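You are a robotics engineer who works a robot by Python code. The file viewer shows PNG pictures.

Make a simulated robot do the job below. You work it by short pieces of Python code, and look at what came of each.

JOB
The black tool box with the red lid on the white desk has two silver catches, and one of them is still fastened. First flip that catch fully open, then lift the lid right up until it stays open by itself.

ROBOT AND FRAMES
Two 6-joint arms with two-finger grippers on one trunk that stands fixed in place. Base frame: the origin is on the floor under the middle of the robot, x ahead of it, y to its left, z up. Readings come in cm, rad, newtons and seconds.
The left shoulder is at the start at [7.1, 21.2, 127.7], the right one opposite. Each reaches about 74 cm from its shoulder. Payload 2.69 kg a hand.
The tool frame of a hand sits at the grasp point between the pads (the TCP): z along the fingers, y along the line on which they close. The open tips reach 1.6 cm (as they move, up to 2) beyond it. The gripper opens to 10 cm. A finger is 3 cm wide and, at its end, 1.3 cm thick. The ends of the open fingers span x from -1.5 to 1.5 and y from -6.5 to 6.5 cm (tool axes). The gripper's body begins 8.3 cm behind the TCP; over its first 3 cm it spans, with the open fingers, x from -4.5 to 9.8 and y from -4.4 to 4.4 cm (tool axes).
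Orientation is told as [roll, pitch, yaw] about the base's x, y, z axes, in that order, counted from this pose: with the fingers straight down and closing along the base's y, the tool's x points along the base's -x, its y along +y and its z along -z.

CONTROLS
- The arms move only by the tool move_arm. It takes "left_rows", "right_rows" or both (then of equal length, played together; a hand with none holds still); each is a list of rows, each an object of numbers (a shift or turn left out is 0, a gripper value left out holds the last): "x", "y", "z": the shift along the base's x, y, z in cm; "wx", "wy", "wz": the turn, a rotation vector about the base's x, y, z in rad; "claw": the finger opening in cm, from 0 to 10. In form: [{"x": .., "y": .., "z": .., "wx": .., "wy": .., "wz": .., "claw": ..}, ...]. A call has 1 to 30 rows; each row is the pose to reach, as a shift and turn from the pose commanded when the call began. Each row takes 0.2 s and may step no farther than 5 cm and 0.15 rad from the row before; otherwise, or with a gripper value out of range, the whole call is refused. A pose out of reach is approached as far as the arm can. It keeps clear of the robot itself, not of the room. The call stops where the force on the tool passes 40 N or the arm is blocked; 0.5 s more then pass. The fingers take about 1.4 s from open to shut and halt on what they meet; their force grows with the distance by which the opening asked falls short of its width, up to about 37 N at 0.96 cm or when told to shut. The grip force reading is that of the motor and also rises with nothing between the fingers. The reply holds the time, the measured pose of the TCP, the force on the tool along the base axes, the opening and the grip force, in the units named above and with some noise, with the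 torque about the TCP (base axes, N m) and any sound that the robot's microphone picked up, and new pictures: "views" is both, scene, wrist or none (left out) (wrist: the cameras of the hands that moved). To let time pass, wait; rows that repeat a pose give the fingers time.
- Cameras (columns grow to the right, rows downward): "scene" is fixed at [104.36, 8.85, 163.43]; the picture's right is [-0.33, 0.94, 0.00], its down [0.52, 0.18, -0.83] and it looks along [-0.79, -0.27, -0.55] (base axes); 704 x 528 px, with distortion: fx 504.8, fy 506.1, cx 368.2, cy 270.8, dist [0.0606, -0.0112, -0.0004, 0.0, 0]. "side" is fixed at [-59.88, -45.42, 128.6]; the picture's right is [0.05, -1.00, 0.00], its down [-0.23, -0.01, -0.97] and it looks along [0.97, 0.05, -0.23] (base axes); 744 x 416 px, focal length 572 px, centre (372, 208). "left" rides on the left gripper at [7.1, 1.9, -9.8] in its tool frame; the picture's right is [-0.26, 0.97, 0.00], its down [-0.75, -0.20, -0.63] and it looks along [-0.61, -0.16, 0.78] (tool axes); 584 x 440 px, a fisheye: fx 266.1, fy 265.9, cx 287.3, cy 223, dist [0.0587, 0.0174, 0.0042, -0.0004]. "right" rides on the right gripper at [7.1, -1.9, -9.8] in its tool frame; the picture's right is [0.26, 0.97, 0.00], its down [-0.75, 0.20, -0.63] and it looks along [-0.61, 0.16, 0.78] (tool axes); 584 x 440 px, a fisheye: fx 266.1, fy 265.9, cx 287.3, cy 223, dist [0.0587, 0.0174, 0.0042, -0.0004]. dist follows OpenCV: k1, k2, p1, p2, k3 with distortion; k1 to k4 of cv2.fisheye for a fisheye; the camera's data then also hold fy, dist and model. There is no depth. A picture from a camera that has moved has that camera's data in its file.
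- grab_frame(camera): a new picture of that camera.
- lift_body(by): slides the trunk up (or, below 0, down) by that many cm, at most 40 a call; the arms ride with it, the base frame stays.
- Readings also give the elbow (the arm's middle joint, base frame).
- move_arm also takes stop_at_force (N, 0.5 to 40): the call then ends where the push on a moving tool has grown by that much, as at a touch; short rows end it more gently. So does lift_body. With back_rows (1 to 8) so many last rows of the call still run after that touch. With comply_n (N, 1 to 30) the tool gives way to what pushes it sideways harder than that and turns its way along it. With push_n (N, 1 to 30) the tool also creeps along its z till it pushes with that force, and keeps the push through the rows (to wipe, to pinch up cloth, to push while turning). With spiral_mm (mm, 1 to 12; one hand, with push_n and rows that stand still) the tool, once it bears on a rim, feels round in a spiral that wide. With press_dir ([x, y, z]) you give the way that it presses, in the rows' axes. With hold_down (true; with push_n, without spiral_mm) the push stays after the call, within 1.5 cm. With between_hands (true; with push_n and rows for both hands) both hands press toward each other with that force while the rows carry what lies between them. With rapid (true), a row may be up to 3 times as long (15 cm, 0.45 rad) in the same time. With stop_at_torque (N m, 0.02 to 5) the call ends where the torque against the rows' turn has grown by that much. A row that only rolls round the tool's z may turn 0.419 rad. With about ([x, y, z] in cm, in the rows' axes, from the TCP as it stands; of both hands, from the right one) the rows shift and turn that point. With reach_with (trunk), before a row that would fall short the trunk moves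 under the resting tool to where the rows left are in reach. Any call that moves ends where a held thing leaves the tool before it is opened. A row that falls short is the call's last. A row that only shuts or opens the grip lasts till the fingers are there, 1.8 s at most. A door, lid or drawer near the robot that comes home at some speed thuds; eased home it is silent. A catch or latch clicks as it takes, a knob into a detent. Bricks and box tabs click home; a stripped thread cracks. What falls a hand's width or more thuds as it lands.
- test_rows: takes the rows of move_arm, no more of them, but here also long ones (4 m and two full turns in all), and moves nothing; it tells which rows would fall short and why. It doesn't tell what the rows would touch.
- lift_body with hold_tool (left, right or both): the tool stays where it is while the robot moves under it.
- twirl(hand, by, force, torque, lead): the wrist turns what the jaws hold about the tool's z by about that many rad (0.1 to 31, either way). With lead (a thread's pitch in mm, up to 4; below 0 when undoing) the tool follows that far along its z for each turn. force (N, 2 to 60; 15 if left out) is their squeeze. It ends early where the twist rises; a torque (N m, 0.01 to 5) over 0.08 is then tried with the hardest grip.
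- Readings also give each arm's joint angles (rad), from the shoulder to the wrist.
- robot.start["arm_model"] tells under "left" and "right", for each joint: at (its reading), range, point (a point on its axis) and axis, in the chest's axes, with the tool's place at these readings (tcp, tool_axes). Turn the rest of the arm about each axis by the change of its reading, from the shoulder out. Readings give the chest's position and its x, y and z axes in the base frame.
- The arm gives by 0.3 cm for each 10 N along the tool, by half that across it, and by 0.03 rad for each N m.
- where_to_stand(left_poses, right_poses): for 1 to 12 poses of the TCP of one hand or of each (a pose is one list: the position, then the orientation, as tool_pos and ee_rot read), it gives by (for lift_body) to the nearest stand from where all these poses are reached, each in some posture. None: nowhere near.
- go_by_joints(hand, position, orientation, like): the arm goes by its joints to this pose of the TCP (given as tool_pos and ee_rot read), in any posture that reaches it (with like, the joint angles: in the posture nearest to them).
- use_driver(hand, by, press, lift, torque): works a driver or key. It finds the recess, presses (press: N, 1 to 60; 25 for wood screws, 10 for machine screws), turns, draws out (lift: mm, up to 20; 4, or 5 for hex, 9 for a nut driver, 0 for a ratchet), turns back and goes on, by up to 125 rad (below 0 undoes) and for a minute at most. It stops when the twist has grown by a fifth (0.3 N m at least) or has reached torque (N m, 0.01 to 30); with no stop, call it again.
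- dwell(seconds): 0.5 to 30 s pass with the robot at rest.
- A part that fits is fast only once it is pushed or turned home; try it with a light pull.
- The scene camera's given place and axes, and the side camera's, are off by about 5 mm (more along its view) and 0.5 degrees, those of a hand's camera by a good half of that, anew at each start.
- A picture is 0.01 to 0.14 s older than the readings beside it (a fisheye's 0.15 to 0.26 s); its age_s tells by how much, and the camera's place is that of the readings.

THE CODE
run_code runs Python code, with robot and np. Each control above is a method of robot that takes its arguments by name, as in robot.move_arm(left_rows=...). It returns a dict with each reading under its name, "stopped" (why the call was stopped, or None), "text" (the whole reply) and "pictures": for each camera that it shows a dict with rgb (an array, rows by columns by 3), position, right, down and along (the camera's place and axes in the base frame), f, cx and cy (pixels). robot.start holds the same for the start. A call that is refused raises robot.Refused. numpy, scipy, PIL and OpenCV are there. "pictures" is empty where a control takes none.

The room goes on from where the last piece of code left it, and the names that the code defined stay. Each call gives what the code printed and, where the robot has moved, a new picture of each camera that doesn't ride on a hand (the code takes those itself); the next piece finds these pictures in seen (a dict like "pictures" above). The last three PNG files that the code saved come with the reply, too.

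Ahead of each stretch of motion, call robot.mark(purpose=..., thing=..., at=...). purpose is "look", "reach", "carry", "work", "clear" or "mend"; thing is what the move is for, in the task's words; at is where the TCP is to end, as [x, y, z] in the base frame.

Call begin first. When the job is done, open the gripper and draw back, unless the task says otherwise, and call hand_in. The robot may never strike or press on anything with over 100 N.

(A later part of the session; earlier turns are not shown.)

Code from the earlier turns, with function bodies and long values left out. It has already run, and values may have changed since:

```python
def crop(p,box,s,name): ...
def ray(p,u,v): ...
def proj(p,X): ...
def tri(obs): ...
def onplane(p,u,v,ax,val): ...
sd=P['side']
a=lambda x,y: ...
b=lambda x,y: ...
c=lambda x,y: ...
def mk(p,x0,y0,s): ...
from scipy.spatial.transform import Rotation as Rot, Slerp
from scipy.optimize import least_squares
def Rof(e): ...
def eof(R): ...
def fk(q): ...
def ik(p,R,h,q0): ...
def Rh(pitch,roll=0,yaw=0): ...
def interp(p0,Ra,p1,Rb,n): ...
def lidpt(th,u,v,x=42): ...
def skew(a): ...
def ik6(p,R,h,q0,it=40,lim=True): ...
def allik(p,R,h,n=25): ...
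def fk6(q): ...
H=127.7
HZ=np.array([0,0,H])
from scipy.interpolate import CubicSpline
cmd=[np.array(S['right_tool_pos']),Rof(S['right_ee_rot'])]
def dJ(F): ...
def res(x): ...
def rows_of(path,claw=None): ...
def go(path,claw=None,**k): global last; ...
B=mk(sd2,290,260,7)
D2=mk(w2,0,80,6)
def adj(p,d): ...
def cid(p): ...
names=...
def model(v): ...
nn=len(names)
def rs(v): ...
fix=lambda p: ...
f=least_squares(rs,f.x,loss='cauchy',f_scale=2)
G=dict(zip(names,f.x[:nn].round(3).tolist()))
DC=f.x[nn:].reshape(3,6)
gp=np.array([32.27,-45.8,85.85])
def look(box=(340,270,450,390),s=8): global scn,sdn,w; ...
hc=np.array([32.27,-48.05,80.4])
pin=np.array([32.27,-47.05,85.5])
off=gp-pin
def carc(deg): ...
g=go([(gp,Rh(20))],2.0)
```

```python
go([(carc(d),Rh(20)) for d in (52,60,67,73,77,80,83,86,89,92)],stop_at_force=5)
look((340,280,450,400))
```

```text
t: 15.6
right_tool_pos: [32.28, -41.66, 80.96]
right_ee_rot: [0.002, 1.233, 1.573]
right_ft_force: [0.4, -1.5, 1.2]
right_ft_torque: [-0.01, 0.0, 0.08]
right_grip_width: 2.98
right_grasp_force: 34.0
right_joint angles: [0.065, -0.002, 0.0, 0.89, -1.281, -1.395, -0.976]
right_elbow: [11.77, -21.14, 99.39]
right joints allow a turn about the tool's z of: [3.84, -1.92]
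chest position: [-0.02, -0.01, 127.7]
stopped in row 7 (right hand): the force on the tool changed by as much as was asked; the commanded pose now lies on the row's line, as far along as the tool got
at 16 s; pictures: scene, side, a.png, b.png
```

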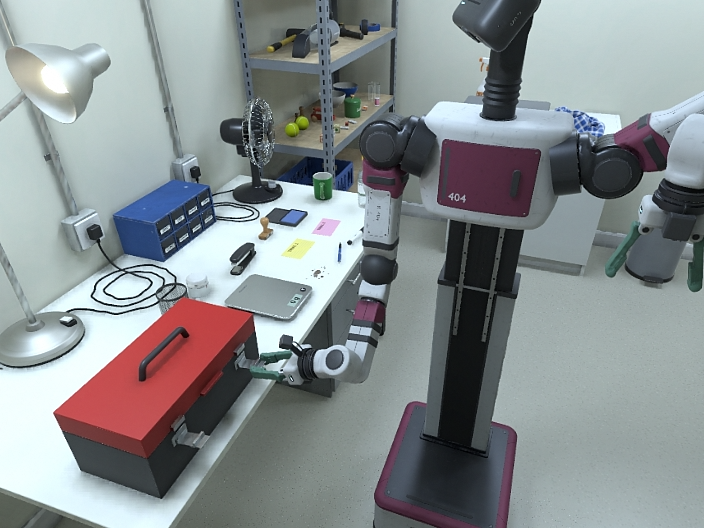

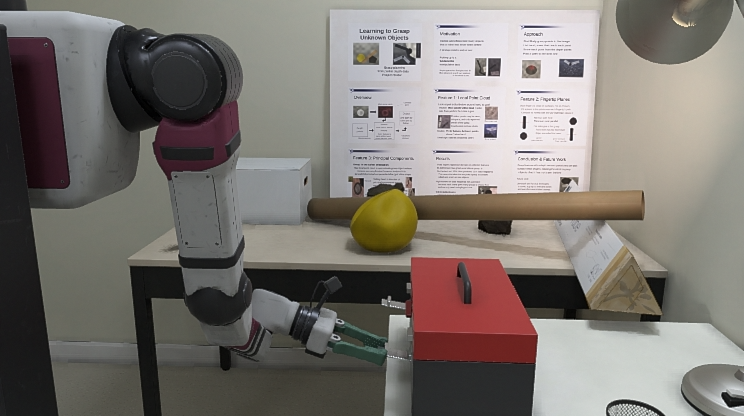

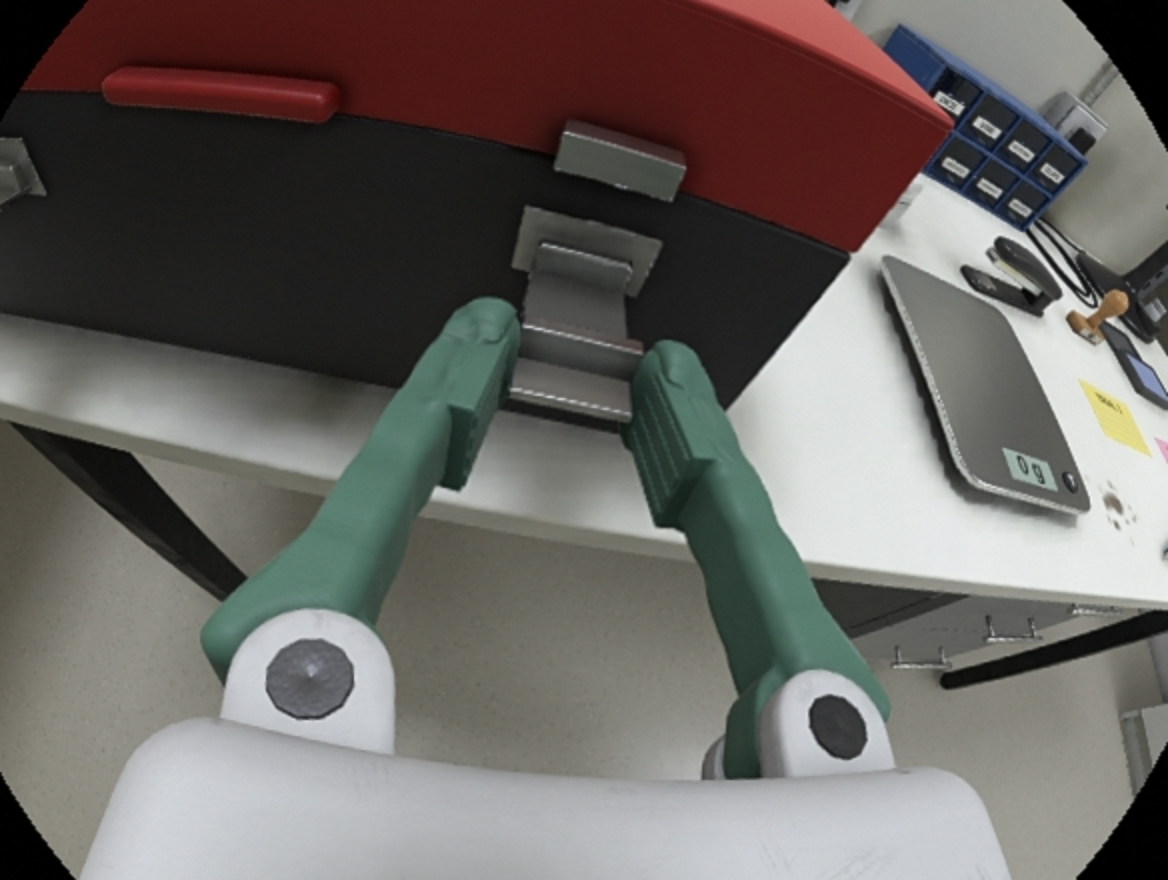

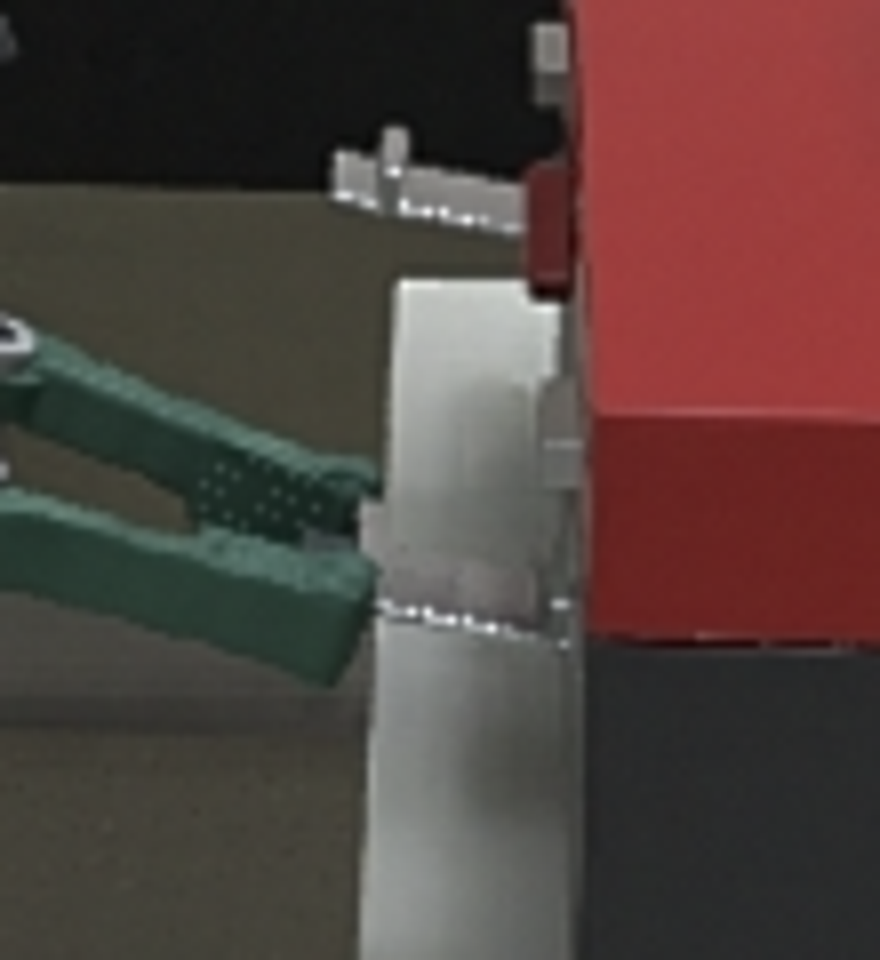

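```python
HY,HZ0,DEP=-67.6,83.35,19.4
def l2w(th,u,v):
    t=np.radians(th);r=DEP+u;return np.array([HY+r*np.cos(t)-v*np.sin(t),HZ0+r*np.sin(t)+v*np.cos(t)])
def w2l(th,yz):
    t=np.radians(th);d=np.atleast_2d(yz)-[HY,HZ0];return np.c_[d@[np.cos(t),np.sin(t)]-DEP,d@[-np.sin(t),np.cos(t)]]
def finger(wd,sgn):
    # sphere centres (r=.65) in tool frame
    prof=[(3.15+.34*k/3.25,1.35-k) for k in np.arange(0,2.8,.2)]+[(4.0,z) for z in np.arange(-2,-7,-.25)]
    ang=np.arcsin((wd/2+.65-3.26)/8.93)-np.arcsin(-.11/8.93);o=[]
    for y,z in prof:
        y-=3.26;z+=7.58
        for x in (-.85,.85): o.append([x,sgn*(3.26+y*np.cos(ang)+z*np.sin(ang)),-7.58+z*np.cos(ang)-y*np.sin(ang)])
    return np.array(o)
def dbox(Pn,l,h): return np.linalg.norm(np.maximum(np.maximum(np.array(l)-Pn,Pn-np.array(h)),0),axis=1)
def dlid(th,W):
    Pn=w2l(th,W[:,1:]);return np.min([dbox(Pn,[-.3,0],[0,5]),dbox(Pn,[-19,4.7],[0,5]),dbox(Pn,[0,.15],[1.2,.95])])-.65
def lidpose(th,u,v,pitch,yaw,wd,x):
    R=Rh(pitch,90,yaw);return np.r_[x,l2w(th,u,v)]-R@[0,wd/2+.65,1.35],R
#      th   u    v   pitch yaw w  x
KEY=np.array([[0,.85,-1.0,12,0,6.4,41.4],[8,.75,-.55,12,0,6.4,41.4],[16,0,-.65,16,2,6.2,41.4],[30,-1.0,-.6,26,7,5.9,41.4],[45,-2,-.35,36,13,5.6,41.4],[60,-2.5,.1,45,19,5.2,41.4],[75,-2.8,.7,51,25,4.7,41.4],[90,-2.9,1.6,55,31,3.9,41.4],[100,-2.8,2.4,56,35,3.2,41.4],[110,-2.6,3.1,56,38,2.6,41.4]])
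q=np.array([.37,.14,.66,-1.19,-1.41,.53])
for k in KEY:
    p,R=lidpose(*k);q,e=ik6(p,R,H,q)
    Lw=p+finger(k[5],1)@R.T;Uw=p+finger(k[5],-1)@R.T
    print(k[0],p.round(1),q.round(2),round(e,2),'low',dlid(k[0],Lw).round(2),'up',dlid(k[0],Uw).round(2),'uptip',w2l(k[0],Uw[1,1:]).round(1),'base',(dbox(Lw[:,1:],[-67.6,71],[-48.2,83.35]).min()-.65).round(2))
```

```text
0.0 [ 41.4 -46.8  86.4] [ 0.38  0.14  0.56 -1.24 -1.4   0.62] 0.0 low 0.42 up 0.89 uptip [[-0.7  6.5]] base 0.22
8.0 [ 41.4 -47.   89.7] [ 0.31  0.15  0.82 -1.22 -1.45  0.43] 0.01 low 0.03 up 1.5 uptip [[0.2 7.1]] base 1.7
16.0 [ 41.4 -48.5  92. ] [ 0.25  0.19  1.06 -1.11 -1.44  0.24] 0.02 low 0.0 up 1.2 uptip [[-0.   6.9]] base 4.07
30.0 [ 41.2 -51.7  95.9] [ 0.18  0.33  1.42 -0.79 -1.47 -0.03] 0.0 low 0.03 up 0.92 uptip [[-0.6  6.6]] base 7.99
45.0 [ 41.1 -56.   99. ] [ 0.13  0.58  1.65 -0.35 -1.52 -0.1 ] 0.0 low 0.06 up 0.72 uptip [[-1.1  6.5]] base 11.29
60.0 [ 41.  -60.6 101.2] [ 0.03  0.89  1.71  0.11 -1.41 -0.  ] 0.0 low 0.01 up 0.55 uptip [[-1.1  6.5]] base 13.84
75.0 [ 40.8 -65.5 102.4] [-0.06  1.13  1.6   0.43 -1.11  0.04] 0.0 low 0.02 up 0.34 uptip [[-0.7  6.3]] base 15.29
90.0 [ 40.7 -70.7 102.3] [-0.05  1.22  1.36  0.7  -0.81 -0.14] 0.0 low 0.07 up 0.1 uptip [[-0.3  6.1]] base 15.61
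100.0 [ 40.6 -74.1 101.5] [ 0.04  1.2   1.12  0.91 -0.67 -0.43] 0.0 low 0.33 up 0.11 uptip [[0.  5.9]] base 15.86
110.0 [ 40.6 -77.3 100. ] [ 0.28  1.16  0.72  1.2  -0.61 -0.95] 0.02 low 0.59 up 0.13 uptip [[0.3 5.8]] base 16.25
at 16 s; pictures: none, as the robot has not moved
```

```python
from scipy.interpolate import PchipInterpolator
from scipy.optimize import brentq
TH=[0,8,16,30,45,60,75,90,100,110,120]
UU=PchipInterpolator(TH,[.85,.75,0,-1.1,-2.1,-2.7,-3.1,-3.4,-3.4,-3.3,-3.0])
PI=PchipInterpolator(TH,[12,12,16,26,36,45,53,60,63,65,65])
YW=PchipInterpolator(TH,[0,0,1,4,8,13,18,25,30,35,40])
def plan(th,slack=.3):
    u,pi_,yw=float(UU(th)),float(PI(th)),float(YW(th));wd=6.;v=-1
    for it in range(5):
        for v in np.arange(-2,4.5,.03):
            p,R=lidpose(th,u,v,pi_,yw,wd,41.4)
            if dlid(th,p+finger(wd,1)@R.T)<.02:break
        for wd in np.arange(6.4,1,-.04):
            p,R=lidpose(th,u,v,pi_,yw,wd,41.4)
            if dlid(th,p+finger(wd,-1)@R.T)<slack:break
    return p,R,wd,v
PL={}
q=np.array([.37,.14,.66,-1.19,-1.41,.53])
for th in [4,8,12,16,21,27,33,39,45,51,57,63,69,75,80,85,90,95,100,105,110,115]:
    p,R,wd,v=PL[th]=plan(th,np.interp(th,[20,65],[1,.25]));q,e=ik6(p,R,H,q);Uw=p+finger(wd,-1)@R.T
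    print(th,p.round(1),round(wd,2),round(v,2),q.round(2),round(e,2),round(dJ(fk6(q))),w2l(th,Uw[1,1:]).round(1),(fk6(q)[2][2]+HZ).round(0))
p0,R0l=lidpose(0,.85,-1.05,12,0,6.4,41.4)
kp=np.array([cmd[0],[32.5,-40.2,83.3],[35,-39.6,86.3],[39.3,-40.5,87.3],p0-3*R0l[:,2]])
sp=CubicSpline([0,.2,.45,.75,1],kp);sl=Slerp([0,1],Rot.from_matrix([cmd[1],R0l]))
tr=[(sp(k/14),sl(np.clip((k-2)/12,0,1)).as_matrix()) for k in range(1,15)];trw=np.linspace(4.6,6.4,14)
for (p,R),wd in zip(tr,trw):
    W=p+np.r_[finger(wd,1),finger(wd,-1)]@R.T
    print(p.round(1),(dbox(W,[30.8,-48,79],[33.8,-42,81.8]).min()-.65).round(2),dlid(0,W).round(2))
print(robot.test_rows(right_rows=rows_of([tr[i] for i in (1,4,7,10,13)]+[(p0,R0l)]+[v[:2] for v in PL.values()]))['text'])
```

```text
4 [ 41.4 -46.8  88. ] 5.92 -0.53 [ 0.34  0.14  0.7  -1.23 -1.43  0.52] 0.0 -183 [[-0.2  6.6]] [ 20. -25. 102.]
8 [ 41.4 -47.   89.4] 5.84 -0.5 [ 0.32  0.15  0.8  -1.22 -1.45  0.44] 0.0 -197 [[0.3 6.6]] [ 19. -25. 102.]
12 [ 41.4 -47.6  90.8] 5.8 -0.5 [ 0.29  0.17  0.92 -1.18 -1.46  0.35] 0.0 -209 [[0.3 6.6]] [ 18. -25. 101.]
16 [ 41.4 -48.5  91.9] 5.96 -0.65 [ 0.27  0.19  1.04 -1.11 -1.46  0.25] 0.0 -215 [[-0.   6.6]] [ 18. -26. 101.]
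21 [ 41.4 -49.6  93.4] 5.96 -0.65 [ 0.24  0.23  1.17 -1.01 -1.47  0.14] 0.0 -214 [[-0.2  6.6]] [ 17. -27. 101.]
27 [ 41.3 -51.   95. ] 5.8 -0.59 [ 0.23  0.29  1.31 -0.87 -1.49  0.03] 0.0 -207 [[-0.5  6.5]] [ 17. -29. 101.]
33 [ 41.3 -52.6  96.5] 5.64 -0.5 [ 0.22  0.37  1.42 -0.71 -1.53 -0.05] 0.0 -196 [[-0.8  6.4]] [ 16. -31. 102.]
39 [ 41.3 -54.3  97.8] 5.48 -0.38 [ 0.21  0.46  1.51 -0.55 -1.56 -0.1 ] 0.0 -183 [[-1.   6.4]] [ 16. -34. 103.]
45 [ 41.2 -56.1  98.9] 5.32 -0.23 [ 0.19  0.56  1.57 -0.38 -1.58 -0.11] 0.0 -168 [[-1.2  6.3]] [ 15. -36. 104.]
51 [ 41.2 -57.9  99.9] 5.16 -0.08 [ 0.17  0.67  1.61 -0.2  -1.58 -0.1 ] 0.0 -153 [[-1.3  6.3]] [ 15. -39. 106.]
57 [ 41.1 -59.7 100.7] 4.92 0.13 [ 0.15  0.78  1.63 -0.02 -1.55 -0.07] 0.0 -139 [[-1.3  6.2]] [ 14. -41. 108.]
63 [ 41.1 -61.7 101.3] 4.72 0.34 [ 0.12  0.9   1.63  0.15 -1.49 -0.04] 0.0 -128 [[-1.3  6.2]] [ 13. -44. 110.]
69 [ 41.  -63.7 101.8] 4.6 0.58 [ 0.09  1.    1.59  0.31 -1.4  -0.03] 0.0 -118 [[-1.2  6.2]] [ 12. -45. 112.]
75 [ 41.  -65.7 102.1] 4.48 0.82 [ 0.07  1.08  1.53  0.45 -1.29 -0.05] 0.0 -111 [[-1.2  6.3]] [ 11. -47. 114.]
80 [ 40.9 -67.5 102.1] 4.2 1.21 [ 0.07  1.14  1.45  0.56 -1.18 -0.09] 0.0 -105 [[-1.2  6.3]] [ 11. -47. 116.]
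85 [ 40.9 -69.7 101.8] 3.4 2.14 [ 0.08  1.17  1.33  0.68 -1.06 -0.18] 0.01 -99 [[-1.5  6.5]] [ 11. -48. 117.]
90 [ 40.8 -71.4 101.5] 3.24 2.44 [ 0.11  1.19  1.22  0.79 -0.98 -0.29] 0.01 -91 [[-1.4  6.5]] [ 12. -48. 117.]
95 [ 40.8 -73.1 101.1] 3.0 2.83 [ 0.16  1.19  1.07  0.91 -0.9  -0.44] 0.01 -81 [[-1.3  6.6]] [ 13. -48. 118.]
100 [ 40.7 -74.9 100.5] 2.64 3.34 [ 0.27  1.18  0.86  1.03 -0.84 -0.66] 0.0 -61 [[-1.3  6.7]] [ 15. -47. 118.]
105 [ 40.7 -76.6  99.7] 2.32 3.82 [ 0.49  1.15  0.5   1.17 -0.81 -1.02] 0.51 -13 [[-1.3  6.8]] [ 19. -46. 120.]
110 [ 40.6 -77.9  99. ] 2.56 3.76 [ 0.46  1.15  0.5   1.28 -0.81 -1.09] 3.76 -12 [[-0.9  6.8]] [ 19. -46. 119.]
115 [ 40.6 -79.2  98.3] 2.76 3.7 [ 0.34  1.16  0.63  1.4  -0.78 -1.08] 6.83 -30 [[-0.4  6.7]] [ 16. -47. 118.]
[ 32.1 -41.   81.7] 0.63 4.02
[ 32.2 -40.5  82.5] 0.89 4.32
[ 32.6 -40.1  83.5] 0.86 4.56
[ 33.1 -39.9  84.4] 0.91 4.88
[ 33.9 -39.7  85.3] 1.33 5.38
[ 34.7 -39.6  86.1] 1.73 5.66
[ 35.7 -39.6  86.7] 1.95 5.79
[ 36.7 -39.7  87. ] 2.23 5.81
[ 37.8 -39.9  87.2] 2.75 5.69
[ 38.8 -40.3  87.3] 3.11 5.4
[ 39.7 -40.8  87.3] 3.77 4.92
[ 40.5 -41.6  87.2] 4.63 4.21
[ 41.1 -42.6  87.1] 5.48 3.24
[ 41.4 -43.9  87. ] 6.19 2.02
right hand would fall short: row 26, 27, 28 (row 26: the arm is stretched; short by 0.4 cm and 0.017 rad; no clear posture reaches the last pose from here; with reach_with the robot looks for a place from which the rows are in reach)
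at 16 s; pictures: scene, side
```

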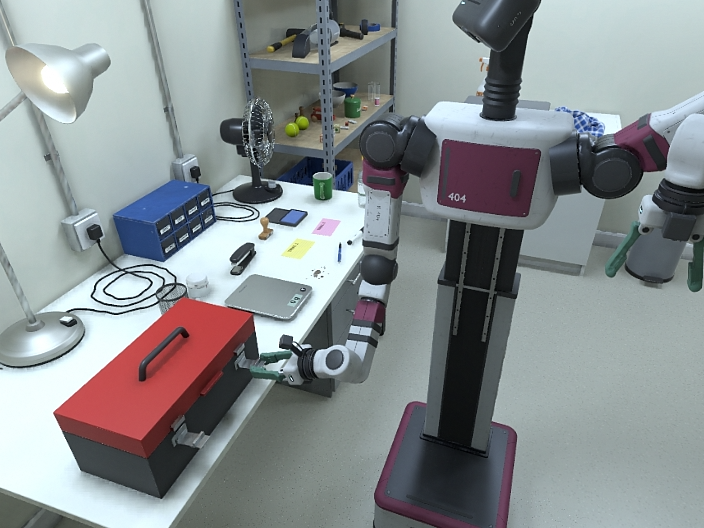

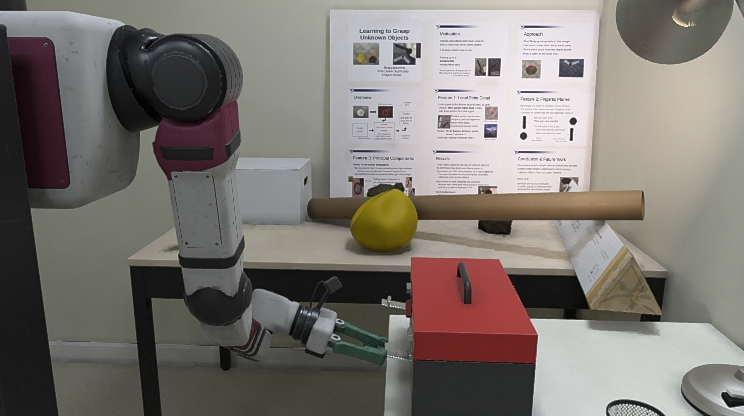

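```python
robot.mark(purpose='clear',thing='opened catch',at=list(cmd[0]))
go([(cmd[0].copy(),cmd[1])],4.6)
robot.mark(purpose='reach',thing='red lid',at=list(p0))
g=go(tr+[(p0-1.2*R0l[:,2],R0l)],[4.6,4.6,5.2,5.8]+[6.4]*11)
if not g['stopped']: go([(p0,R0l)],stop_at_force=4)
look((340,280,450,400))
crop(scn,(160,320,290,440),8,'c.png')
```

```text
t: 16.3
right_tool_pos: [32.28, -41.64, 80.95]
right_ee_rot: [0.012, 1.224, 1.579]
right_ft_force: [-0.1, 0.1, -0.2]
right_mean force: [0.19, -0.14, 0.68]
right_ft_torque: [-0.01, 0.03, -0.03]
right_grip_width: 4.62
right_grasp_force: 0.0
right_joint angles: [0.061, -0.002, 0.0, 0.902, -1.272, -1.393, -0.988]
right_elbow: [11.7, -21.43, 99.34]
right joints allow a turn about the tool's z of: [3.84, -1.92]
chest position: [0.01, -0.01, 127.7]
t: 19.8
right_tool_pos: [41.38, -45.67, 86.62]
right_ee_rot: [-1.364, -0.004, 0.01]
right_ft_force: [0.3, 0.4, 0.2]
right_ft_torque: [0.02, 0.0, 0.04]
right_grip_width: 6.4
right_grasp_force: 0.2
right_joint angles: [0.361, 0.12, 0.0, 0.607, -1.262, -1.421, 0.597]
right_elbow: [20.12, -23.63, 101.89]
right joints allow a turn about the tool's z of: [2.269, -3.491]
chest position: [-0.01, -0.06, 127.7]
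t: 20.6
right_tool_pos: [41.43, -46.63, 86.47]
right_ee_rot: [-1.363, -0.002, 0.01]
right_ft_force: [-0.1, -0.2, 0.3]
right_ft_torque: [0.0, -0.01, -0.02]
right_grip_width: 6.4
right_grasp_force: 0.1
right_joint angles: [0.368, 0.141, 0.0, 0.581, -1.25, -1.396, 0.611]
right_elbow: [20.49, -24.28, 102.17]
right joints allow a turn about the tool's z of: [2.269, -3.491]
chest position: [0.01, -0.02, 127.7]
at 21 s; pictures: scene, side, a.png, b.png, c.png
```

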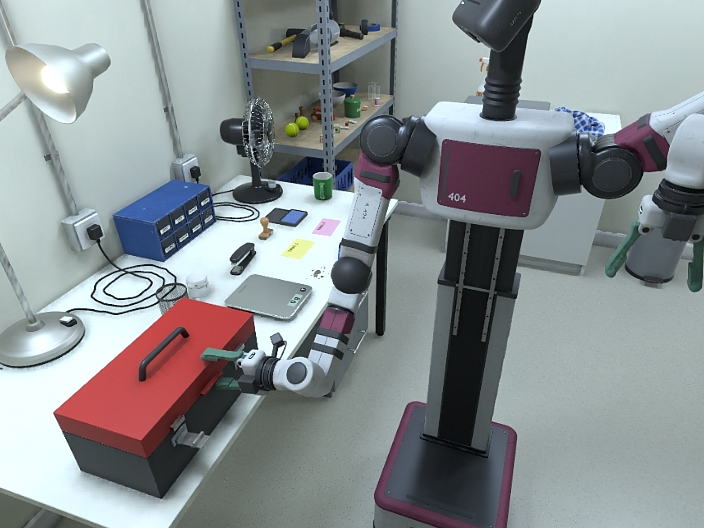

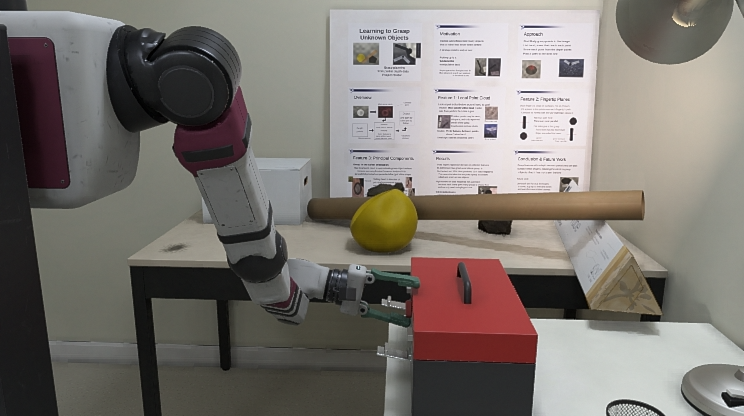

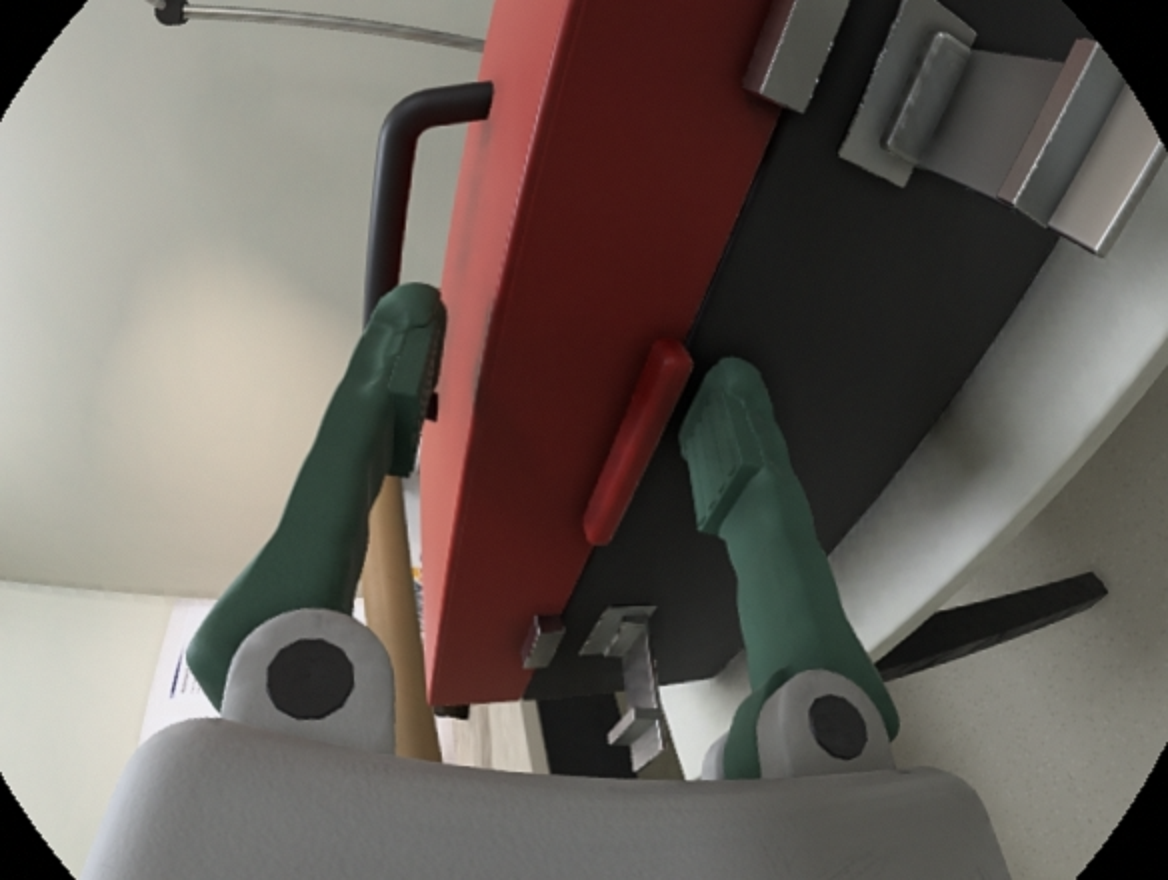

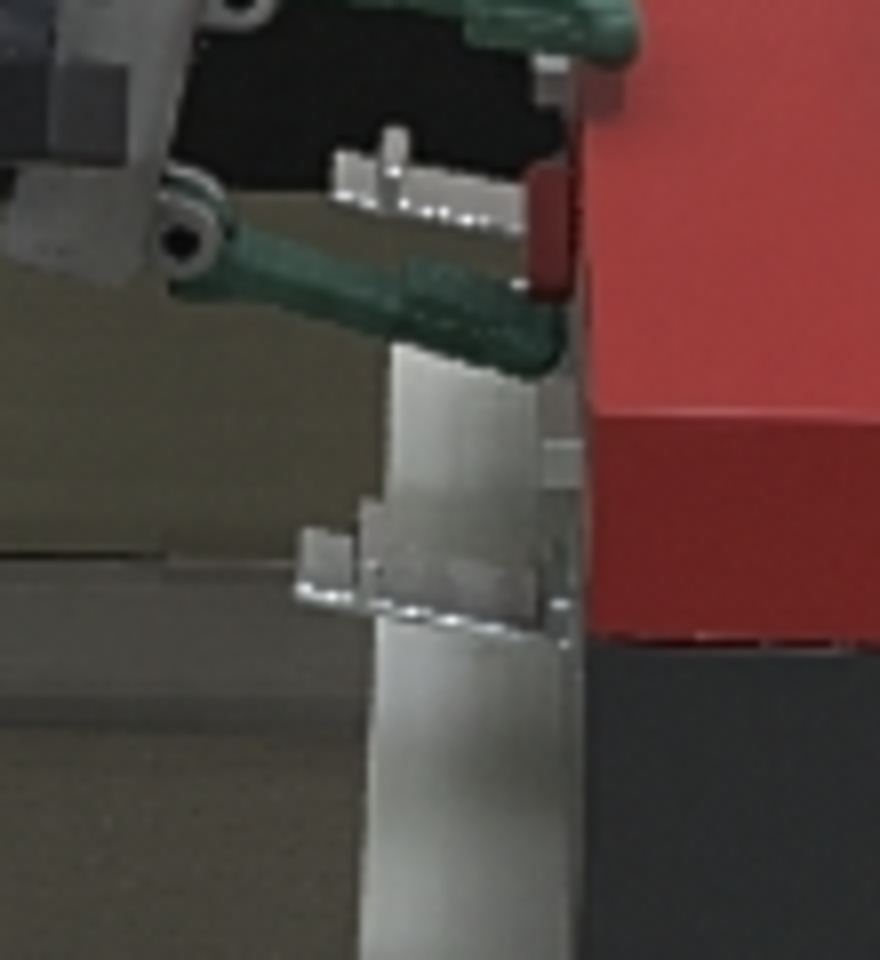

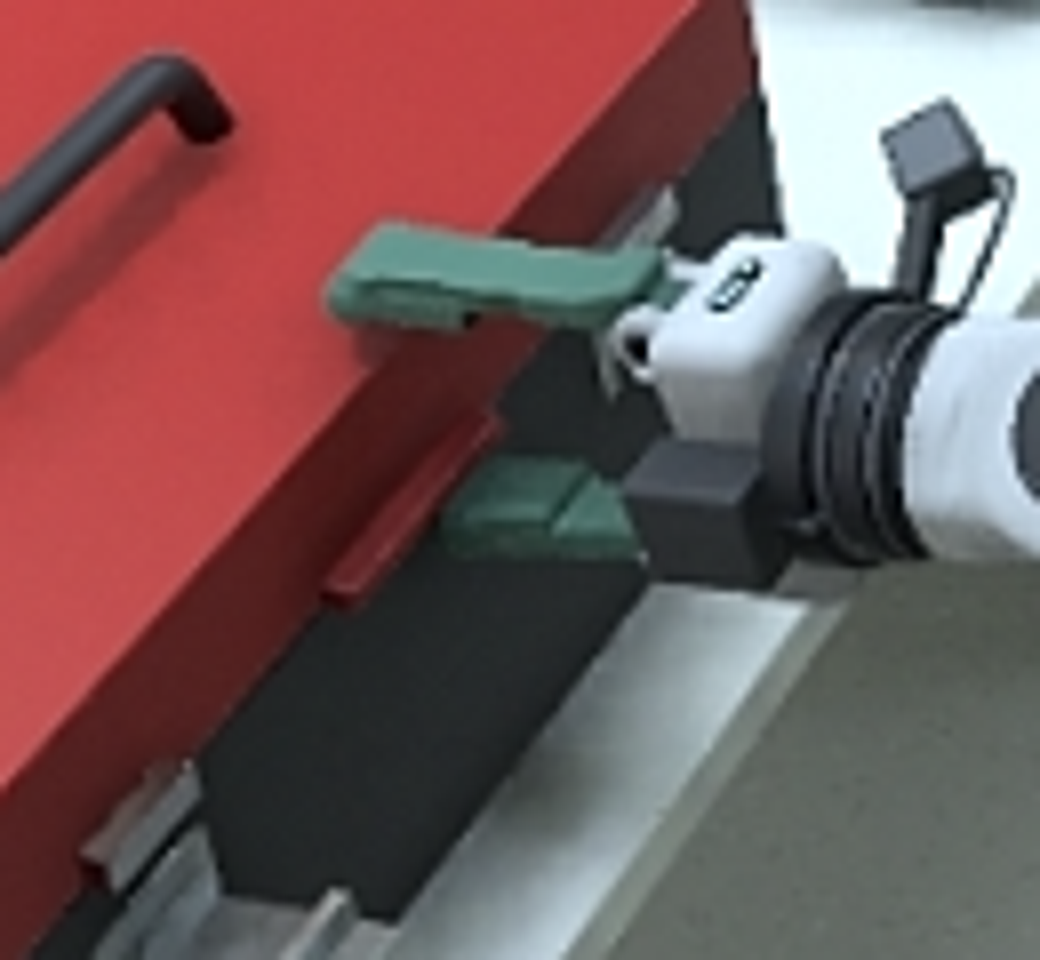

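```python
robot.mark(purpose='work',thing='red lid',at=[35,-75,100.5])
dy=np.array([0,-.2,0])
pa=[(p0+[0,-.2,.45],R0l)]+[(PL[t][0]+dy,PL[t][1]) for t in (4,8,12,16,21,27,33)]
go(pa,[6.4,6.4,6.4,6,6,6,6,5.6],stop_at_force=18)
look((340,200,560,400),5)
```

```text
t: 25.9
right_tool_pos: [41.27, -52.53, 96.51]
right_ee_rot: [-1.078, -0.048, 0.081]
right_ft_force: [-0.5, 3.2, -0.6]
right_ft_torque: [0.09, 0.03, 0.03]
right_grip_width: 5.56
right_grasp_force: 1.0
right_joint angles: [0.211, 0.37, 0.0, 1.433, -0.703, -1.524, -0.054]
right_elbow: [16.11, -30.95, 101.93]
right joints allow a turn about the tool's z of: [2.967, -2.967]
chest position: [-0.02, 0.14, 127.71]
at 26 s; pictures: scene, side, a.png, b.png
```

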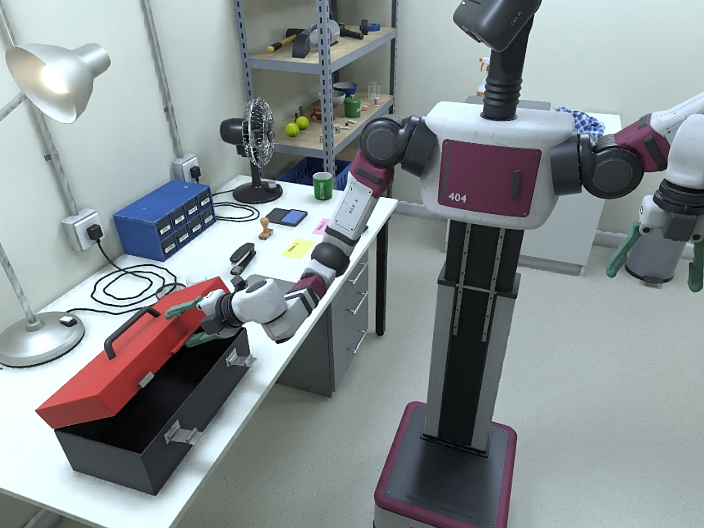

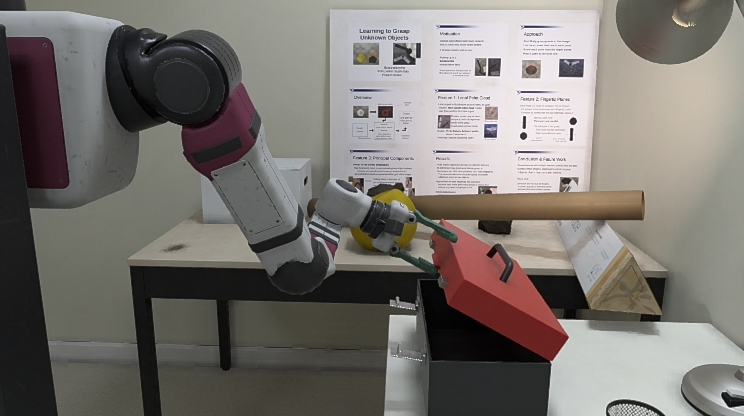

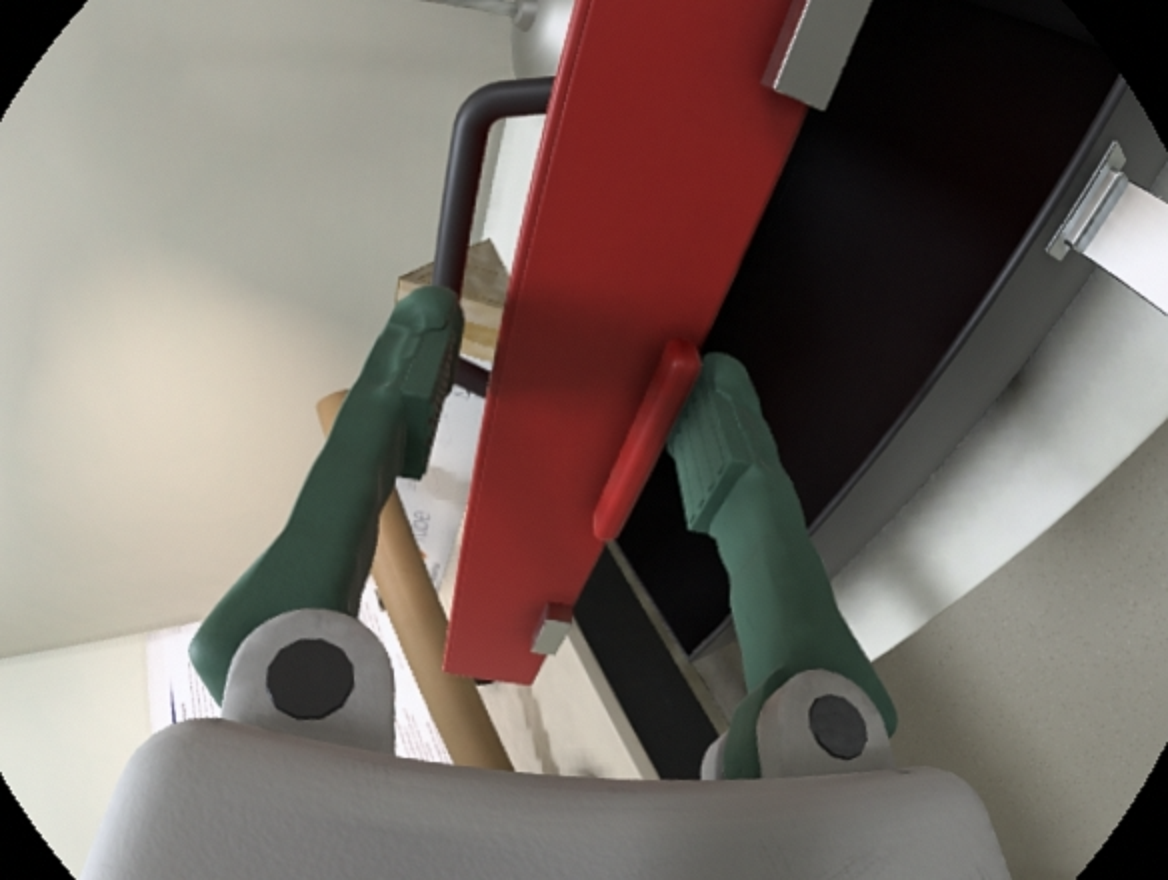

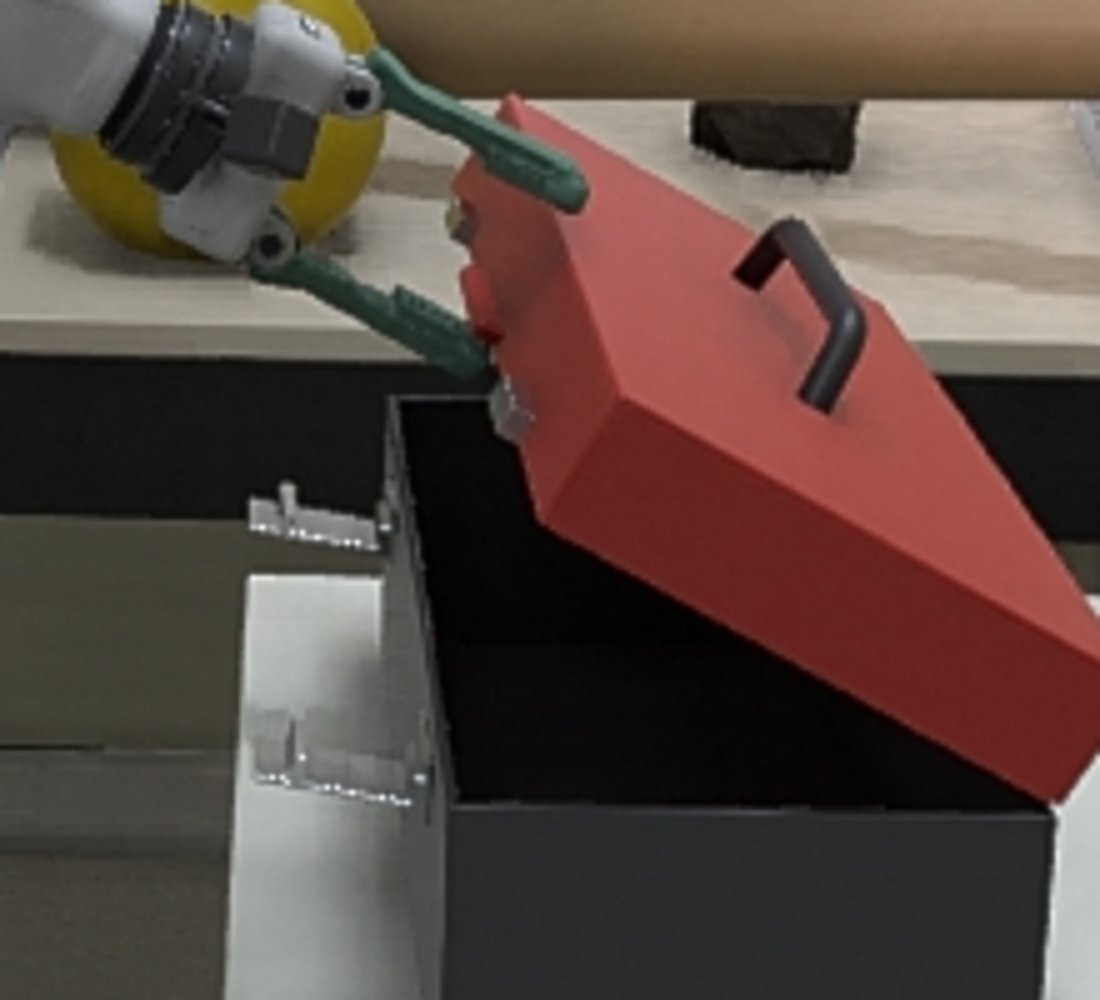

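```python
E=mk(fix(sdn),340,200,5);Wc=mk(fix(w),0,0,2)
crop(scn,(20,265,270,505),4,'a.png')
for n,q,x in [('hinge near',(1056,808),24.2),('front near',(448,803),24.3),('front far',(386,397),62.2),('lid bot near',(541,520),24.3),('lid top near',(623,397),24.3),('lid top far',(511,92),62.2)]: print(n,onplane(*E(*q),0,x).round(2))
crop(sdn,(400,205,470,295),12,'b.png')
crop(w,(280,150,400,280),8,'c.png')
```

```text
hinge near [ 24.2  -70.01  83.59]
front near [ 24.3  -50.68  83.21]
front far [ 62.2  -49.79  83.03]
lid bot near [ 24.3  -53.37  93.05]
lid top near [ 24.3  -55.78  97.19]
lid top far [ 62.2  -55.02  97.33]
at 26 s; pictures: a.png, b.png, c.png
```

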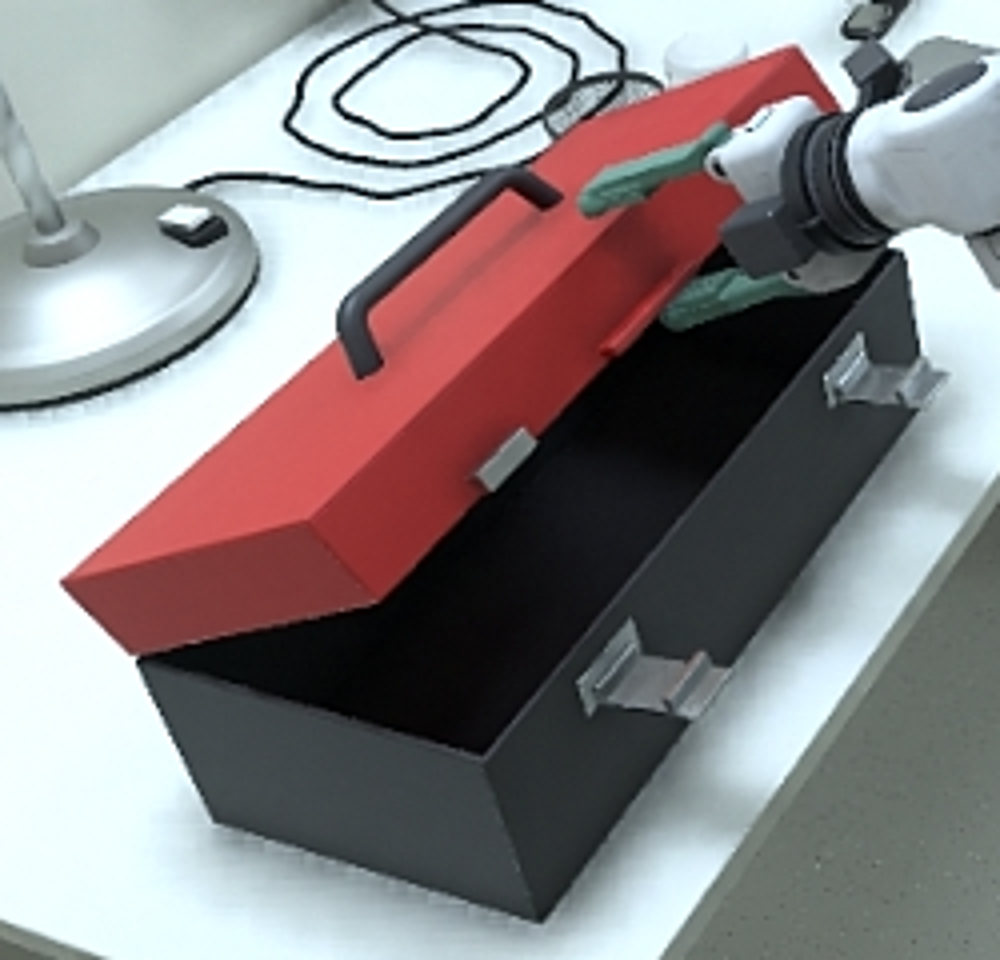

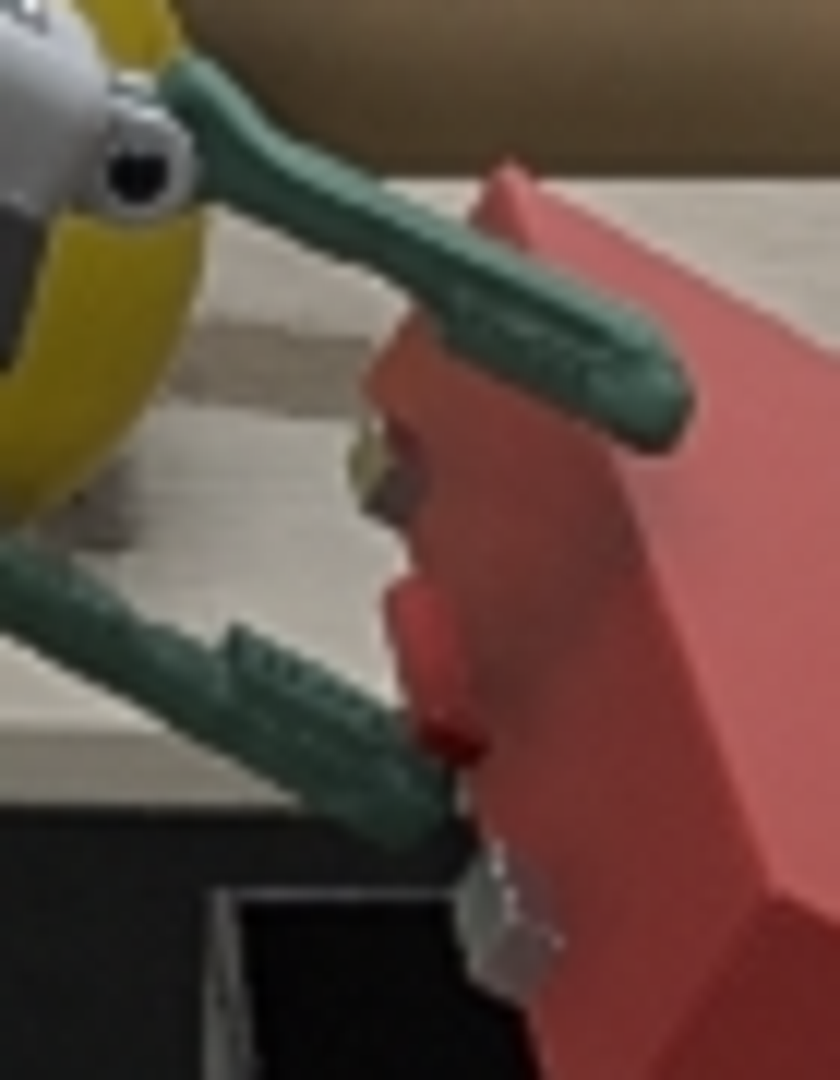

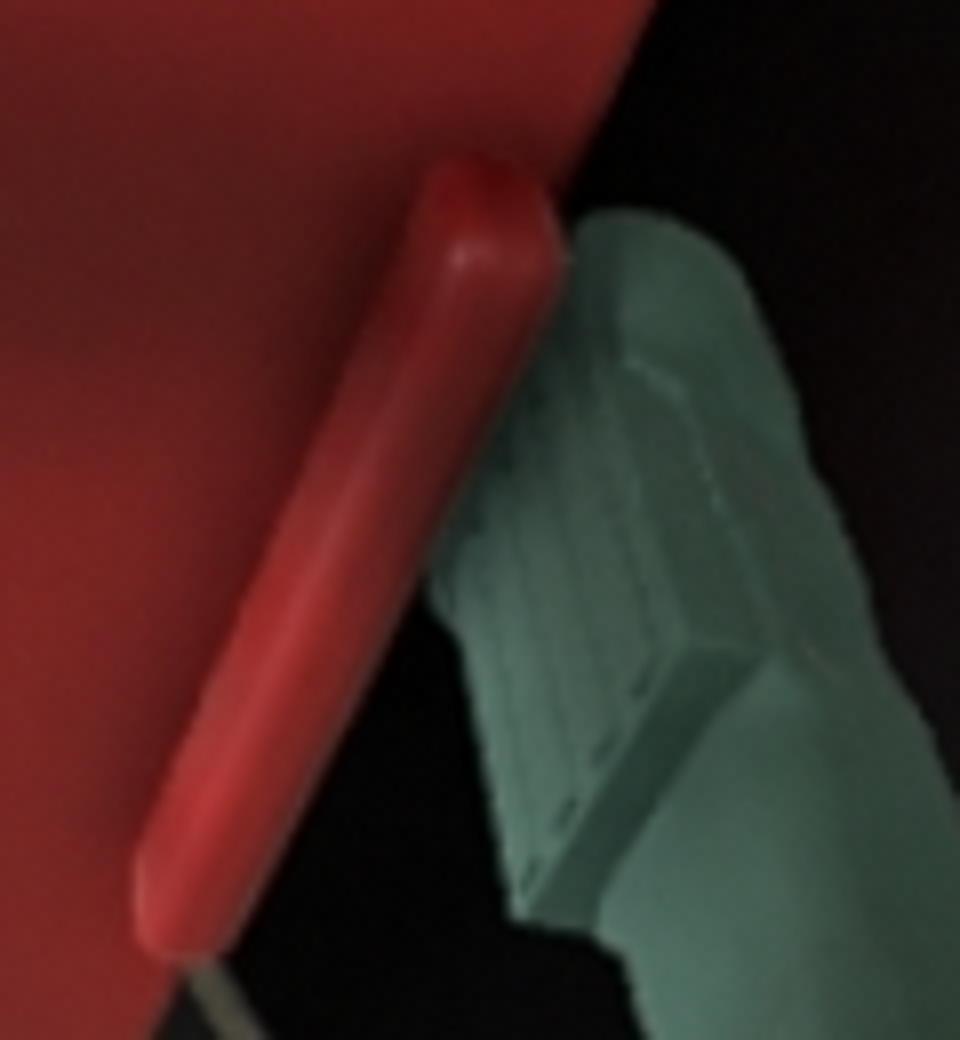

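```python
HY,HZ0=-69.65,83.4
pm=np.array(last['right_tool_pos']);Rm=Rof(last['right_ee_rot'])
tip=pm+Rm@[0,5.56/2+.65,1.35];print(tip,w2l(30,tip[1:]))
tipc=cmd[0]+cmd[1]@[0,5.56/2+.65,1.35];print(tipc,w2l(30,tipc[1:]))
pa=[]
for t in (34,38,42,46,50,54,58):
    pa.append(lidpose(t,.42,-.52,np.interp(t,[30,58],[28.1,47]),np.interp(t,[30,58],[4.7,8]),5.56,41.4))
go(pa,stop_at_force=8)
look((380,170,600,400),5)
```

```text
[ 41.41000125 -52.08387437  92.85366692] [[ 0.5395445 -0.5959471]]
[ 41.4        -52.38217803  92.81378649] [[ 0.26126574 -0.48133274]]
t: 30.3
right_tool_pos: [41.19, -60.01, 103.28]
right_ee_rot: [-0.752, -0.111, 0.101]
right_ft_force: [0.2, 0.9, 0.2]
right_ft_torque: [0.04, 0.0, 0.0]
right_grip_width: 5.56
right_grasp_force: 0.2
right_joint angles: [0.215, 0.866, 0.0, 1.639, 0.126, -1.682, -0.082]
right_elbow: [15.17, -42.69, 110.28]
right joints allow a turn about the tool's z of: [2.967, -2.793]
chest position: [-0.08, 0.02, 127.74]
at 30 s; pictures: scene, side, a.png, b.png
```

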